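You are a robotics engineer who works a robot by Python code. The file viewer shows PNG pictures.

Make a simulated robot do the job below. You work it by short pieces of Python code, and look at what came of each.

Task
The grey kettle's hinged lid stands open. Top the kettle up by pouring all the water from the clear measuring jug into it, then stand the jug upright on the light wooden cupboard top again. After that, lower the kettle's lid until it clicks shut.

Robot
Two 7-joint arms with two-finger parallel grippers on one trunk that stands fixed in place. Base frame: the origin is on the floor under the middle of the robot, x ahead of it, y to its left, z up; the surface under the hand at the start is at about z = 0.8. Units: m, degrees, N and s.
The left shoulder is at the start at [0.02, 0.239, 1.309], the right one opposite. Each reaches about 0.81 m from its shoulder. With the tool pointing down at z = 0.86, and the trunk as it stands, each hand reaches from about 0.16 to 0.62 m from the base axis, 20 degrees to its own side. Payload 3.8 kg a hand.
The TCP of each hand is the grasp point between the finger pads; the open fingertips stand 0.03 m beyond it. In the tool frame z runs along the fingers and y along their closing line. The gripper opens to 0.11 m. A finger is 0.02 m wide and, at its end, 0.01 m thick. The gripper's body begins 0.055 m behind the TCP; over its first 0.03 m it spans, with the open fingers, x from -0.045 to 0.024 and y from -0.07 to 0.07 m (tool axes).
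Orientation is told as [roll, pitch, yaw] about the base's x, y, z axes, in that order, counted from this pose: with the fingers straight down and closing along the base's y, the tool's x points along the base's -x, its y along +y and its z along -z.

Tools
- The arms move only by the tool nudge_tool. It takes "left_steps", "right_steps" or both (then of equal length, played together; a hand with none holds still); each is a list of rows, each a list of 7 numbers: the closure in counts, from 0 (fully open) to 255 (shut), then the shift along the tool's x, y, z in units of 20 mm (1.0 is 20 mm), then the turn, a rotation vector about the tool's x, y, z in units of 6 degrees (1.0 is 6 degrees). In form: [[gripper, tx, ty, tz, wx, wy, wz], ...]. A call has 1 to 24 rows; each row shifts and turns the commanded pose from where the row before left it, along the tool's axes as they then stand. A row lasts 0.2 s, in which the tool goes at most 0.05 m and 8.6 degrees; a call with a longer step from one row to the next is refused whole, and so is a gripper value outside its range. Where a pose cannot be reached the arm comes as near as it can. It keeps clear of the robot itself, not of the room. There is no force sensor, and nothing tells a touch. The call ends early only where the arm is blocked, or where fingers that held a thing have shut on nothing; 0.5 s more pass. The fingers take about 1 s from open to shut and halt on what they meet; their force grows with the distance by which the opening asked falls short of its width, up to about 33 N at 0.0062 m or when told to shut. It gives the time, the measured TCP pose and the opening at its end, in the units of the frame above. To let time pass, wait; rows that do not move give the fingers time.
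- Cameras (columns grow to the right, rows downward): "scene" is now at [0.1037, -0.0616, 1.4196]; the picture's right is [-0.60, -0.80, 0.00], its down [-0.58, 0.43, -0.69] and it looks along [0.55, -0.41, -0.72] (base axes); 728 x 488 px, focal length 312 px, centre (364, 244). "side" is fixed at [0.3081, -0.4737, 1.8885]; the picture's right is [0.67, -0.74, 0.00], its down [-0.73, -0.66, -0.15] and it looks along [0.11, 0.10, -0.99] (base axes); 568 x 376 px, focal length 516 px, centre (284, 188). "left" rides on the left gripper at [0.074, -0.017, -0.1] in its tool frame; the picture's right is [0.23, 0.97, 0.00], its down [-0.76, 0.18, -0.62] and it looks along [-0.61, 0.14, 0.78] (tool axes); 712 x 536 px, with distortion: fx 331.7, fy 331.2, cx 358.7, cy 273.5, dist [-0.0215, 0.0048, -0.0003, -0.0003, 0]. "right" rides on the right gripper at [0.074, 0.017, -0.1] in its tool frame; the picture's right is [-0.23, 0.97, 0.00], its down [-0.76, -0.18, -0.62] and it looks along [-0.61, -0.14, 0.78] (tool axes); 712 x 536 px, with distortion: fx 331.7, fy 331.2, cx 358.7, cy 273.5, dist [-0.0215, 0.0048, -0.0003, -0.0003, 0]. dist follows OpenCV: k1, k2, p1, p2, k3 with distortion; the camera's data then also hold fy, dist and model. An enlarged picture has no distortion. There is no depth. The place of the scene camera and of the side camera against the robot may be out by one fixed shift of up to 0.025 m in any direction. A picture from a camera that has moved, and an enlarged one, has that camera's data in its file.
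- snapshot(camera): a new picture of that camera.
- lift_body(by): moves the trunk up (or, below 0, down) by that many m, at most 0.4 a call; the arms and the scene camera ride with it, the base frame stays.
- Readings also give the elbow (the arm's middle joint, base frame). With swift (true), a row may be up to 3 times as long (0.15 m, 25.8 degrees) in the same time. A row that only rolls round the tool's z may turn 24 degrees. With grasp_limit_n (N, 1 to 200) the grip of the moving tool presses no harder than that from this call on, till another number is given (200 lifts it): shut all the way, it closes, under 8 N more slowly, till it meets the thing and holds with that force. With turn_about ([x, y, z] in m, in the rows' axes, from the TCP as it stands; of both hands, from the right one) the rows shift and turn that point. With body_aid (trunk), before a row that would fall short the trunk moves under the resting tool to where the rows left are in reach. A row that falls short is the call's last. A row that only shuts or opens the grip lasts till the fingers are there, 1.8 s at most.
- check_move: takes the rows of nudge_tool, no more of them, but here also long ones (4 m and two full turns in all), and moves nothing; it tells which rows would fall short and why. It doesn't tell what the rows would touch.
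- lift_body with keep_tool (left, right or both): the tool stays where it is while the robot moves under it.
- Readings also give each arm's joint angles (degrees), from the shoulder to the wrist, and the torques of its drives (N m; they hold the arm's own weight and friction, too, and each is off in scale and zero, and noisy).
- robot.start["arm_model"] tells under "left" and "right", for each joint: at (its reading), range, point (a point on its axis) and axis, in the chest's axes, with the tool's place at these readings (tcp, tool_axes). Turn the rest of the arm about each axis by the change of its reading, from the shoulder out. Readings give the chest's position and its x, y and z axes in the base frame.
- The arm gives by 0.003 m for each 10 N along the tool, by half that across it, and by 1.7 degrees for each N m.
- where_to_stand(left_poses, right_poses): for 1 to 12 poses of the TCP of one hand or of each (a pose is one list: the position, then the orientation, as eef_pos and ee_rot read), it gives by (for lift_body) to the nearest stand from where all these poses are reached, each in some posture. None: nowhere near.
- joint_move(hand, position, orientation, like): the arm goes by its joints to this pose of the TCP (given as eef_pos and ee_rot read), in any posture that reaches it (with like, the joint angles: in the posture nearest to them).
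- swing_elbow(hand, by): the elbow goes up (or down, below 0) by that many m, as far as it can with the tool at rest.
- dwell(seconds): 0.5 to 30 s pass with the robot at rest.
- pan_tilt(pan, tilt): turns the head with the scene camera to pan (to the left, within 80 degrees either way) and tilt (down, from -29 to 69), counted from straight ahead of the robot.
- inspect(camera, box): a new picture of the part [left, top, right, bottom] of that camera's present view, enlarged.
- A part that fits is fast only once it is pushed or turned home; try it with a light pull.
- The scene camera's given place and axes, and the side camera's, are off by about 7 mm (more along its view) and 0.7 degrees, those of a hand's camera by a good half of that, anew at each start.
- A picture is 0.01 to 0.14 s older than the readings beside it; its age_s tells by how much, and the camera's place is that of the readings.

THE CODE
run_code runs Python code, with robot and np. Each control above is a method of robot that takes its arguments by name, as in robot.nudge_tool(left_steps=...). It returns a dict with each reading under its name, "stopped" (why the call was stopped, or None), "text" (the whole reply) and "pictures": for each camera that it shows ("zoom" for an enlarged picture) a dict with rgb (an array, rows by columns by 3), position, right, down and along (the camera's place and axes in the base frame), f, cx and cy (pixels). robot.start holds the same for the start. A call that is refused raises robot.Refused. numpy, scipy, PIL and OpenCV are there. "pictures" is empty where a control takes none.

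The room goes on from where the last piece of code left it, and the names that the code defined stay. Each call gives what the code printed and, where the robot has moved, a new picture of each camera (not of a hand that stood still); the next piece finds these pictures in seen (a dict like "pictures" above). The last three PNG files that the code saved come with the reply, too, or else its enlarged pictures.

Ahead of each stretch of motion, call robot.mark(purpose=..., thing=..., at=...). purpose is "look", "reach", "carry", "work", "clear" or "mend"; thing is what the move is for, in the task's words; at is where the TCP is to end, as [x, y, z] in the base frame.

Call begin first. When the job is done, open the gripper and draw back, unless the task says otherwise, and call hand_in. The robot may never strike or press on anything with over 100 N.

Request:
begin()

```text
The code runs in /workdir/runs/start0.
time: 0.0
left_eef_pos: [0.4212, -0.0077, 1.3015]
left_ee_rot: [0.0, 0.0, 0.0]
left_width: 0.11
left_joint angles: [100.9, 8.1, -71.3, 82.6, 98.8, -111.2, 78.0]
left_joint torques: [16.82, 2.28, 6.27, -1.12, 0.09, -0.03, -0.14]
left_elbow: [0.3353, 0.2566, 1.3778]
right_eef_pos: [0.337, -0.3516, 1.3005]
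right_ee_rot: [0.0, 0.0, 0.0]
right_width: 0.1102
right_joint angles: [-6.4, 128.2, 18.6, 115.5, 128.5, -82.3, 31.4]
right_joint torques: [8.03, 5.99, 3.3, -5.3, -0.05, -0.03, -0.06]
right_elbow: [0.071, -0.4846, 1.5114]
trunk travel left (down, up): [-0.406, 0.164]
chest position: [0.0008, -0.0005, 1.31]
chest axes: [[1.0, 0.0, 0.0], [0.0, 1.0, 0.0], [0.0, 0.0, 1.0]]
head pan, tilt: [-36.7, 46.3]
at 0 s; pictures: scene, right, left, side
```

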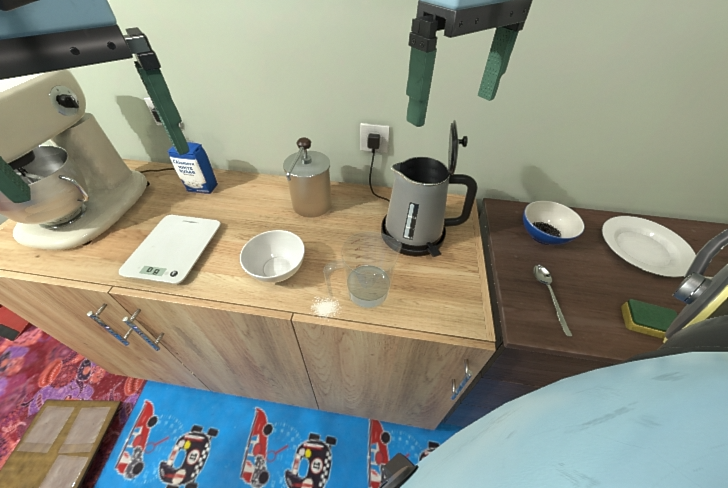

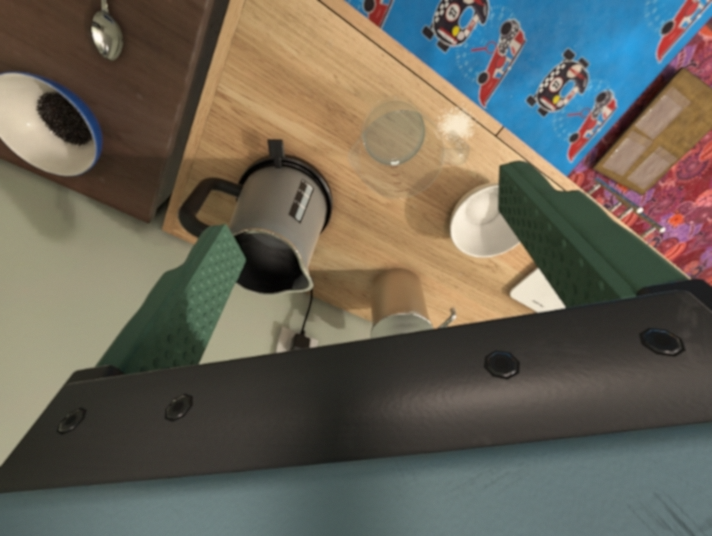

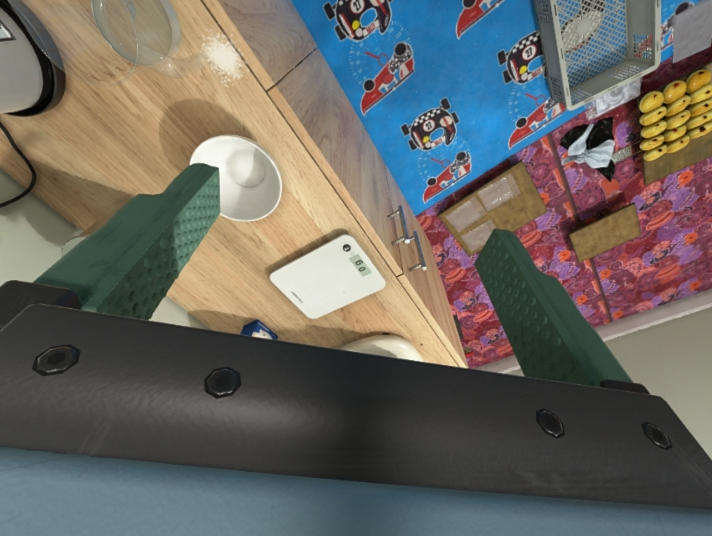

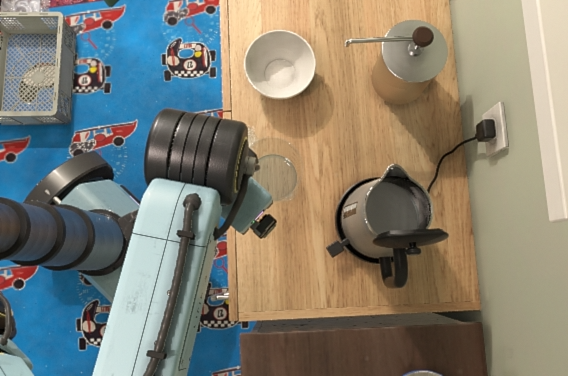

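```python
from PIL import Image
print(robot.start.keys())
print(robot.start['arm_model'])
for k,v in robot.start['pictures'].items():
    print(k,{a:b for a,b in v.items() if a!='rgb'})
Z={}
def zoom(name,cam,box):
    r=robot.inspect(camera=cam,box=box)
    p=r['pictures']['zoom']; Z[name]=p
    Image.fromarray(p['rgb']).save(name+'.png')
    print(name,p['rgb'].shape,{a:b for a,b in p.items() if a!='rgb'})
    return p
zoom('s_jug','scene',[300,215,420,325]);zoom('s_ket','scene',[350,110,510,270]);zoom('r_jug','right',[330,80,490,220])
```

```text
dict_keys(['stopped', 'text', 'time', 'left_eef_pos', 'left_ee_rot', 'left_width', 'left_joint angles', 'left_joint torques', 'left_elbow', 'right_eef_pos', 'right_ee_rot', 'right_width', 'right_joint angles', 'right_joint torques', 'right_elbow', 'trunk travel left (down, up)', 'chest position', 'chest axes', 'head pan, tilt', 'pictures', 'arm_model'])
{'left': {'at': [100.93, 8.07, -71.34, 82.6, 98.8, -111.16, 78.0], 'range': [[-66.0, 170.0], [-23.0, 147.0], [-147.0, 147.0], [2.0, 144.0], [-164.0, 164.0], [-115.0, 115.0], [-172.0, 172.0]], 'point': [[0.02, 0.1698, 0.0], [0.02, 0.2388, 0.0], [0.114, 0.2524, 0.0182], [0.3355, 0.2563, 0.0706], [0.3823, 0.1771, 0.1091], [0.4216, -0.0075, 0.1821], [0.4216, -0.0075, 0.1271]], 'axis': [[0.0, -1.0, 0.0], [-0.1896, 0.0, 0.9819], [-0.9721, -0.1403, -0.1877], [0.2237, -0.3167, -0.9218], [-0.1946, 0.9122, -0.3607], [-0.978, -0.2085, 0.0002], [0.0003, -0.0002, 1.0]], 'slides': [False, False, False, False, False, False, False], 'tcp': [0.4216, -0.0074, -0.0079], 'tool_axes': [[-1.0, -0.0007, 0.0003], [-0.0007, 1.0, 0.0002], [-0.0003, 0.0002, -1.0]]}, 'right': {'at': [-6.39, 128.19, 18.6, 115.46, 128.49, -82.26, 31.4], 'range': [[-66.0, 170.0], [-23.0, 147.0], [-147.0, 147.0], [2.0, 144.0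], [-164.0, 164.0], [-115.0, 115.0], [-172.0, 172.0]], 'point': [[0.02, -0.1698, 0.0], [0.02, -0.2388, 0.0], [0.0267, -0.3148, 0.0594], [0.0709, -0.4864, 0.2024], [0.1656, -0.4557, 0.2078], [0.3368, -0.3513, 0.1806], [0.3368, -0.3513, 0.1256]], 'axis': [[0.0, -1.0, 0.0], [-0.9938, 0.0, 0.1113], [0.0688, -0.7859, 0.6145], [-0.2341, 0.586, 0.7757], [0.8461, 0.5159, -0.1344], [0.5206, -0.8538, -0.0002], [0.0001, 0.0003, -1.0]], 'slides': [False, False, False, False, False, False, False], 'tcp': [0.3368, -0.3513, -0.0094], 'tool_axes': [[-1.0, 0.0005, -0.0001], [0.0005, 1.0, 0.0003], [0.0001, 0.0003, -1.0]]}}
scene {'position': array([ 0.1037, -0.0616,  1.4196]), 'right': array([-0.597 , -0.8023,  0.    ]), 'down': array([-0.5805,  0.4319, -0.6903]), 'along': array([ 0.5538, -0.4121, -0.7235]), 'f': 312.5, 'cx': 364.0, 'cy': 244.0, 'age_s': 0.031}
right {'position': array([ 0.2629, -0.334 ,  1.4005]), 'right': array([2.279e-01, 9.736e-01, 5.000e-04]), 'down': array([ 0.7617, -0.1786,  0.6228]), 'along': array([ 0.6065, -0.1416, -0.7824]), 'f': 331.7, 'cx': 358.7, 'cy': 273.5, 'fy': 331.2, 'dist': array([-0.0215,  0.0048, -0.0003, -0.0003,  0.    ]), 'model': 'radial', 'age_s': 0.036}
left {'position': array([ 0.3476, -0.025 ,  1.4017]), 'right': array([-2.268e-01,  9.740e-01, -1.000e-04]), 'down': array([0.7619, 0.1775, 0.6228]), 'along': array([ 0.6066,  0.1411, -0.7824]), 'f': 331.7, 'cx': 358.7, 'cy': 273.5, 'fy': 331.2, 'dist': array([-0.0215,  0.0048, -0.0003, -0.0003,  0.    ]), 'model': 'radial', 'age_s': 0.042}
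side {'position': array([ 0.3081, -0.4737,  1.8885]), 'right': array([ 0.672 , -0.7406,  0.    ]), 'down': array([-0.7326, -0.6647, -0.1467]), 'along': array([ 0.1086,  0.0986, -0.9892]), 'f': 516.5, 'cx': 284.0, 'cy': 188.0, 'age_s': 0.028}
s_jug (488, 728, 3) {'position': array([ 0.1037, -0.0616,  1.4196]), 'right': array([-0.597 , -0.8023,  0.    ]), 'down': array([-0.5805,  0.4319, -0.6903]), 'along': array([ 0.5538, -0.4121, -0.7235]), 'f': 1386.6, 'cx': 381.7, 'cy': 128.7, 'age_s': 0.031}
s_ket (488, 728, 3) {'position': array([ 0.1037, -0.0616,  1.4196]), 'right': array([-0.597 , -0.8023,  0.    ]), 'down': array([-0.5805,  0.4319, -0.6903]), 'along': array([ 0.5538, -0.4121, -0.7235]), 'f': 953.3, 'cx': 162.7, 'cy': 408.7, 'age_s': 0.031}
r_jug (539, 712, 3) {'position': array([ 0.2629, -0.334 ,  1.4005]), 'right': array([2.279e-01, 9.736e-01, 5.000e-04]), 'down': array([ 0.7617, -0.1786,  0.6228]), 'along': array([ 0.6065, -0.1416, -0.7824]), 'f': 1257.9, 'cx': 159.1, 'cy': 741.9, 'age_s': 0.036}
at 0 s; pictures: s_jug.png, s_ket.png, r_jug.png
```

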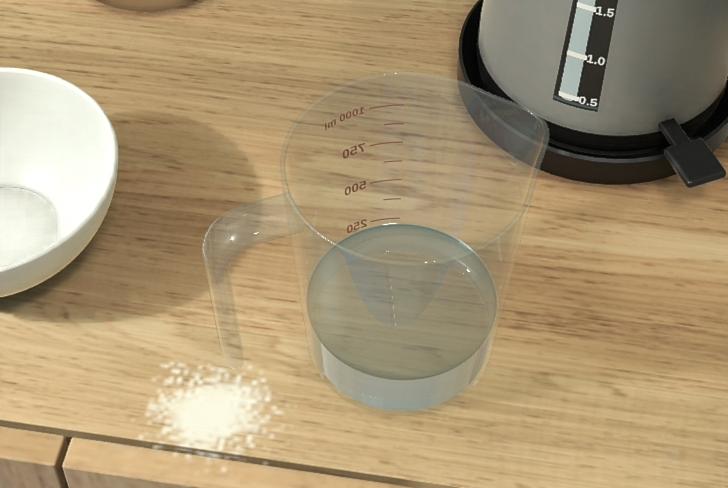

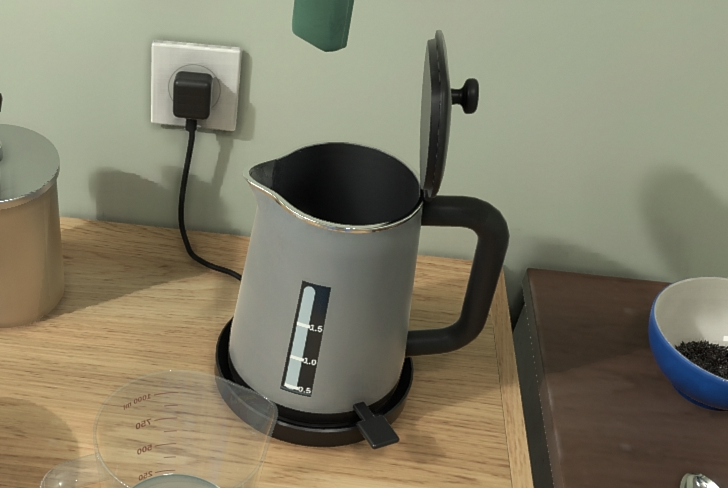

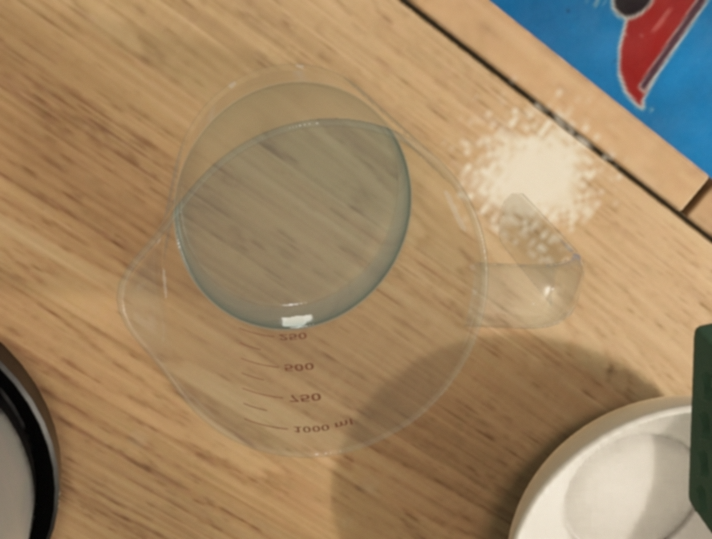

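```python
zoom('l_jug','left',[70,0,250,120]);zoom('d_jug','side',[230,120,320,220]);zoom('d_ket','side',[315,150,465,300])
```

```text
l_jug (539, 712, 3) {'position': array([ 0.3476, -0.025 ,  1.4017]), 'right': array([-2.268e-01,  9.740e-01, -1.000e-04]), 'down': array([0.7619, 0.1775, 0.6228]), 'along': array([ 0.6066,  0.1411, -0.7824]), 'f': 1274.6, 'cx': 1132.0, 'cy': 1079.0, 'age_s': 0.042}
d_jug (376, 568, 3) {'position': array([ 0.3081, -0.4737,  1.8885]), 'right': array([ 0.672 , -0.7406,  0.    ]), 'down': array([-0.7326, -0.6647, -0.1467]), 'along': array([ 0.1086,  0.0986, -0.9892]), 'f': 1942.1, 'cx': 317.8, 'cy': 255.7, 'age_s': 0.028}
d_ket (376, 568, 3) {'position': array([ 0.3081, -0.4737,  1.8885]), 'right': array([ 0.672 , -0.7406,  0.    ]), 'down': array([-0.7326, -0.6647, -0.1467]), 'along': array([ 0.1086,  0.0986, -0.9892]), 'f': 1294.8, 'cx': 18.3, 'cy': 95.3, 'age_s': 0.028}
at 0 s; pictures: l_jug.png, d_jug.png, d_ket.png
```

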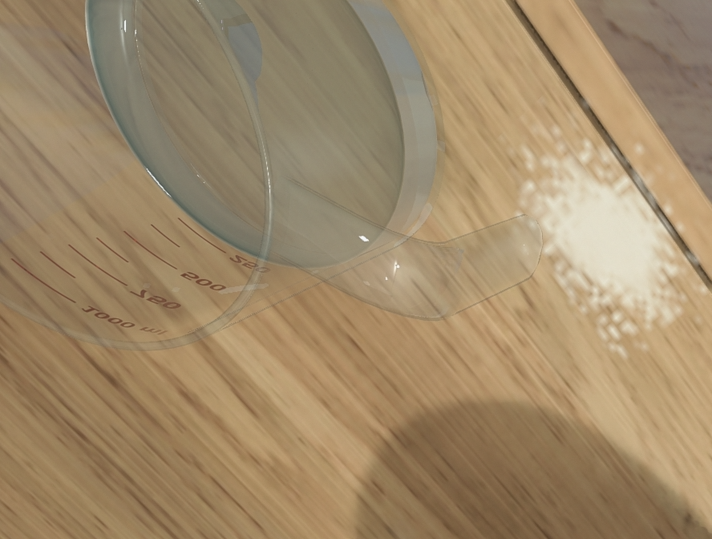

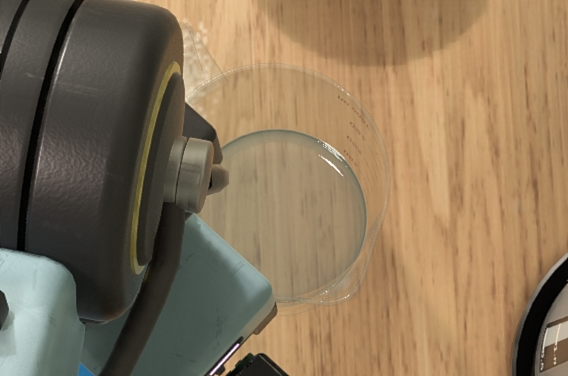

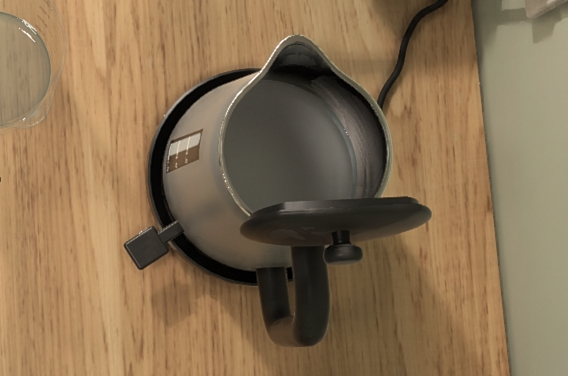

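```python
zoom('r_ket','right',[160,130,370,330]);zoom('s_lid','scene',[385,115,485,195]);zoom('s_han','scene',[310,240,370,315])
```

```text
r_ket (539, 712, 3) {'position': array([ 0.2629, -0.334 ,  1.4005]), 'right': array([2.279e-01, 9.736e-01, 5.000e-04]), 'down': array([ 0.7617, -0.1786,  0.6228]), 'along': array([ 0.6065, -0.1416, -0.7824]), 'f': 884.0, 'cx': 608.1, 'cy': 386.6, 'age_s': 0.036}
s_lid (488, 728, 3) {'position': array([ 0.1037, -0.0616,  1.4196]), 'right': array([-0.597 , -0.8023,  0.    ]), 'down': array([-0.5805,  0.4319, -0.6903]), 'along': array([ 0.5538, -0.4121, -0.7235]), 'f': 1906.5, 'cx': -69.1, 'cy': 786.9, 'age_s': 0.031}
s_han (488, 728, 3) {'position': array([ 0.1037, -0.0616,  1.4196]), 'right': array([-0.597 , -0.8023,  0.    ]), 'down': array([-0.5805,  0.4319, -0.6903]), 'along': array([ 0.5538, -0.4121, -0.7235]), 'f': 2033.7, 'cx': 520.2, 'cy': 26.0, 'age_s': 0.031}
at 0 s; pictures: r_ket.png, s_lid.png, s_han.png
```

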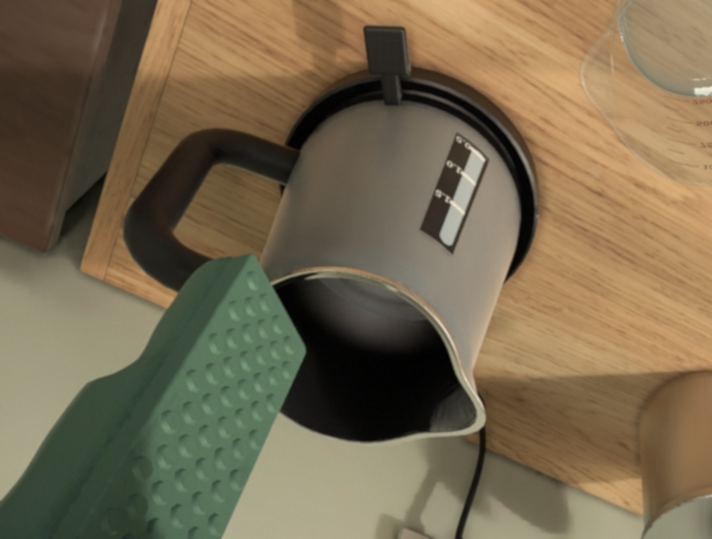

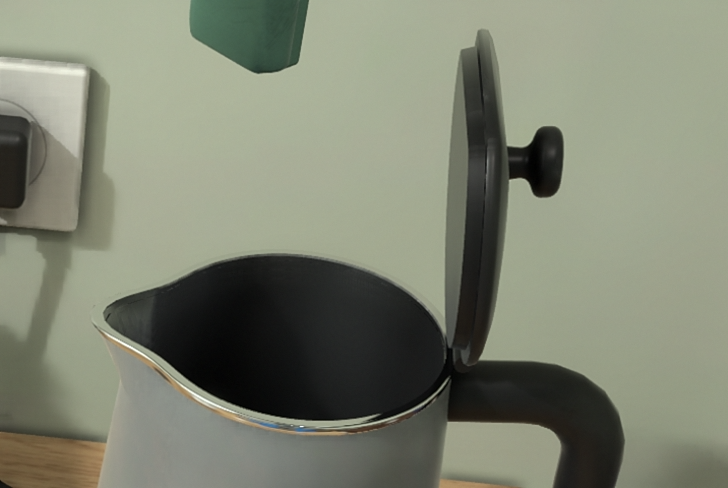

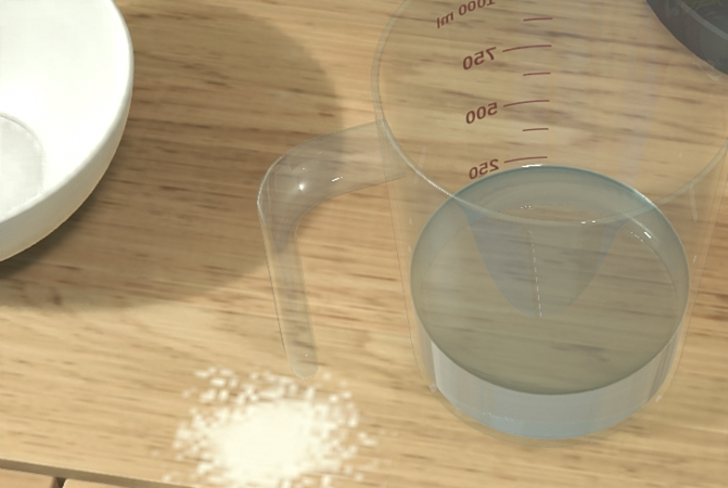

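```python
import cv2
from scipy.spatial.transform import Rotation as R
from scipy.optimize import least_squares
np.set_printoptions(precision=4,suppress=True,linewidth=150)
for k,v in robot.start['pictures'].items(): Z[k]=v
def Kd(p):
    return np.array([[p['f'],0,p['cx']],[0,p.get('fy',p['f']),p['cy']],[0,0,1.]]),np.array(p.get('dist',np.zeros(5)),float)
def A(p): return np.array([p['right'],p['down'],p['along']]).T
def ray(p,uv):
    K,d=Kd(p); n=cv2.undistortPoints(np.array([[uv]],float),K,d)[0,0]
    v=A(p)@np.array([n[0],n[1],1]); return np.array(p['position']),v/np.linalg.norm(v)
def proj(p,P):
    P=np.atleast_2d(P); c=(P-p['position'])@A(p); K,d=Kd(p)
    x=c[:,:2]/c[:,2:]; r2=(x**2).sum(1,keepdims=True)
    x=x*(1+d[0]*r2+d[1]*r2**2)
    return x*np.array([K[0,0],K[1,1]])+K[:2,2]
def tri(**obs):
    M=np.zeros((3,3));b=np.zeros(3)
    for k,uv in obs.items():
        o,v=ray(Z[k],uv);N=np.eye(3)-np.outer(v,v);M+=N;b+=N@o
    P=np.linalg.solve(M,b)
    e=[round(1000*np.linalg.norm(np.cross(P-ray(Z[k],uv)[0],ray(Z[k],uv)[1])),1) for k,uv in obs.items()]
    return P,e
def onz(k,uv,z):
    o,v=ray(Z[k],uv);return o+v*(z-o[2])/v[2]
print('salt',tri(s_jug=(212,412),r_jug=(533,176),l_jug=(608,232)))
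print('kspout',tri(s_lid=(94,318),d_ket=(296,36),r_ket=(484,420)))
print('lever1',tri(s_ket=(374,445),d_ket=(124,245),r_ket=(403,30)))
print('lever2',tri(s_ket=(399,439),d_ket=(141,269),r_ket=(365,30)))
print('1000 line end',tri(s_jug=(370,108),r_jug=(288,429),l_jug=(75,302)))
print('1000 line start',tri(s_jug=(406,105),r_jug=(240,417),l_jug=(12,259)))
print('500 line end',tri(s_jug=(371,182),r_jug=(279,367),l_jug=(178,268)))
print('jspout',tri(s_jug=(547,125),r_jug=(119,295),d_jug=(353,299)))
print('handle end',tri(s_han=(305,376),r_jug=(515,197),l_jug=(538,240)))
print('corner',tri(s_ket=(498,263),r_ket=(81,271),side=(481,308)))
def rect(k,z,x0=0.1,x1=0.9,y0=-0.8,y1=0.2,res=0.001):
    xs=np.arange(x1,x0,-res);ys=np.arange(y1,y0,-res)
    Y,X=np.meshgrid(ys,xs);P=np.stack([X,Y,np.full_like(X,z)],-1).reshape(-1,3)
    uv=proj(Z[k],P).reshape(*X.shape,2).astype(np.float32)-0.5
    return cv2.remap(Z[k]['rgb'],uv[...,0],uv[...,1],cv2.INTER_CUBIC)
ims=[rect(k,0.8,res=0.00125) for k in ['scene','side','right','left']]
Image.fromarray(np.vstack([np.hstack(ims[:2]),np.hstack(ims[2:])])).save('rect.png')
```

```text
salt (array([ 0.4417, -0.21  ,  0.8349]), [np.float64(6.1), np.float64(3.2), np.float64(6.3)])
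kspout (array([ 0.5695, -0.4896,  1.0137]), [np.float64(5.0), np.float64(12.4), np.float64(10.1)])
lever1 (array([ 0.3981, -0.5023,  0.8444]), [np.float64(11.2), np.float64(14.3), np.float64(9.2)])
lever2 (array([ 0.3933, -0.5259,  0.8404]), [np.float64(10.6), np.float64(13.7), np.float64(8.9)])
1000 line end (array([ 0.4779, -0.3323,  0.9457]), [np.float64(3.0), np.float64(1.2), np.float64(2.7)])
1000 line start (array([ 0.4705, -0.3492,  0.9433]), [np.float64(3.0), np.float64(1.9), np.float64(2.5)])
500 line end (array([ 0.4742, -0.3305,  0.8952]), [np.float64(4.1), np.float64(2.1), np.float64(3.8)])
jspout (array([ 0.4126, -0.3943,  0.9473]), [np.float64(6.9), np.float64(11.0), np.float64(13.7)])
handle end (array([ 0.4422, -0.2247,  0.861 ]), [np.float64(5.4), np.float64(4.2), np.float64(4.8)])
corner (array([ 0.5248, -0.8263,  0.7988]), [np.float64(12.6), np.float64(5.0), np.float64(12.0)])
at 0 s; pictures: rect.png
```

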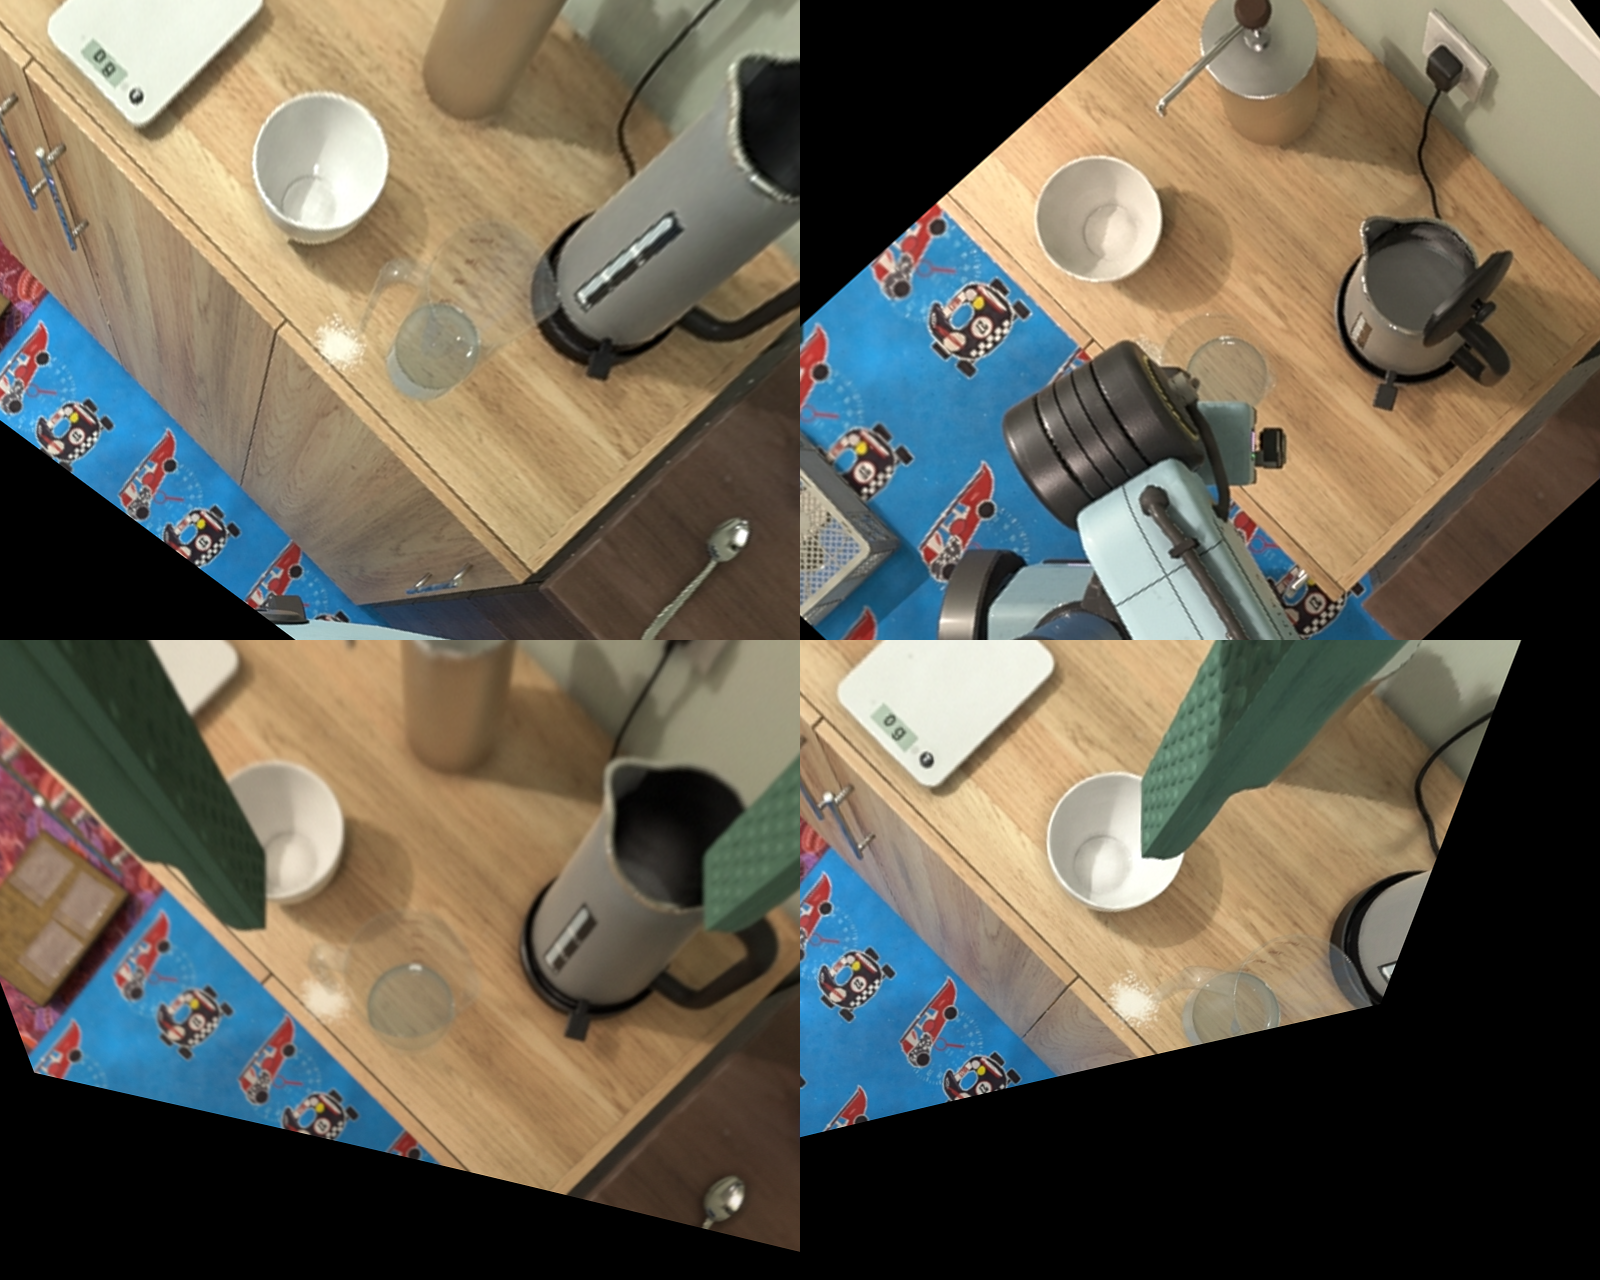

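```python
def mosaic(cam,n=3,s=3):
    base=robot.snapshot(camera=cam)['pictures'][cam]
    H,W=base['rgb'].shape[:2]
    f=base['f']*s;cx=base['cx']*s;cy=base['cy']*s
    acc=np.zeros((H*s,W*s,3),np.float32);wt=np.zeros((H*s,W*s,1),np.float32)
    for i in range(n):
        for j in range(n):
            box=[max(0,int(i*W/n)-6),max(0,int(j*H/n)-6),min(W,int((i+1)*W/n)+6),min(H,int((j+1)*H/n)+6)]
            p=robot.inspect(camera=cam,box=box)['pictures']['zoom']
            k=f/p['f']
            M=np.array([[k,0,cx-0.5-k*(p['cx']-0.5)],[0,k,cy-0.5-k*(p['cy']-0.5)]])
            m=np.zeros(p['rgb'].shape[:2],np.float32);m[2:-2,2:-2]=1
            w=cv2.warpAffine(m,M,(W*s,H*s))[...,None]
            acc+=cv2.warpAffine(p['rgb'].astype(np.float32),M,(W*s,H*s),flags=cv2.INTER_CUBIC)*w;wt+=w
    out={k:base[k] for k in ['position','right','down','along']}
    out.update(f=f,cx=cx,cy=cy,rgb=np.clip(acc/np.maximum(wt,1e-6),0,255).astype(np.uint8))
    return out
for c,n in [('scene','S'),('side','D'),('right','R'),('left','L')]:
    Z[n]=mosaic(c);Image.fromarray(Z[n]['rgb']).save('m'+n+'.png')
import os;print(os.getcwd())
```

```text
/workdir/runs/start0
at 0 s; pictures: mD.png
```

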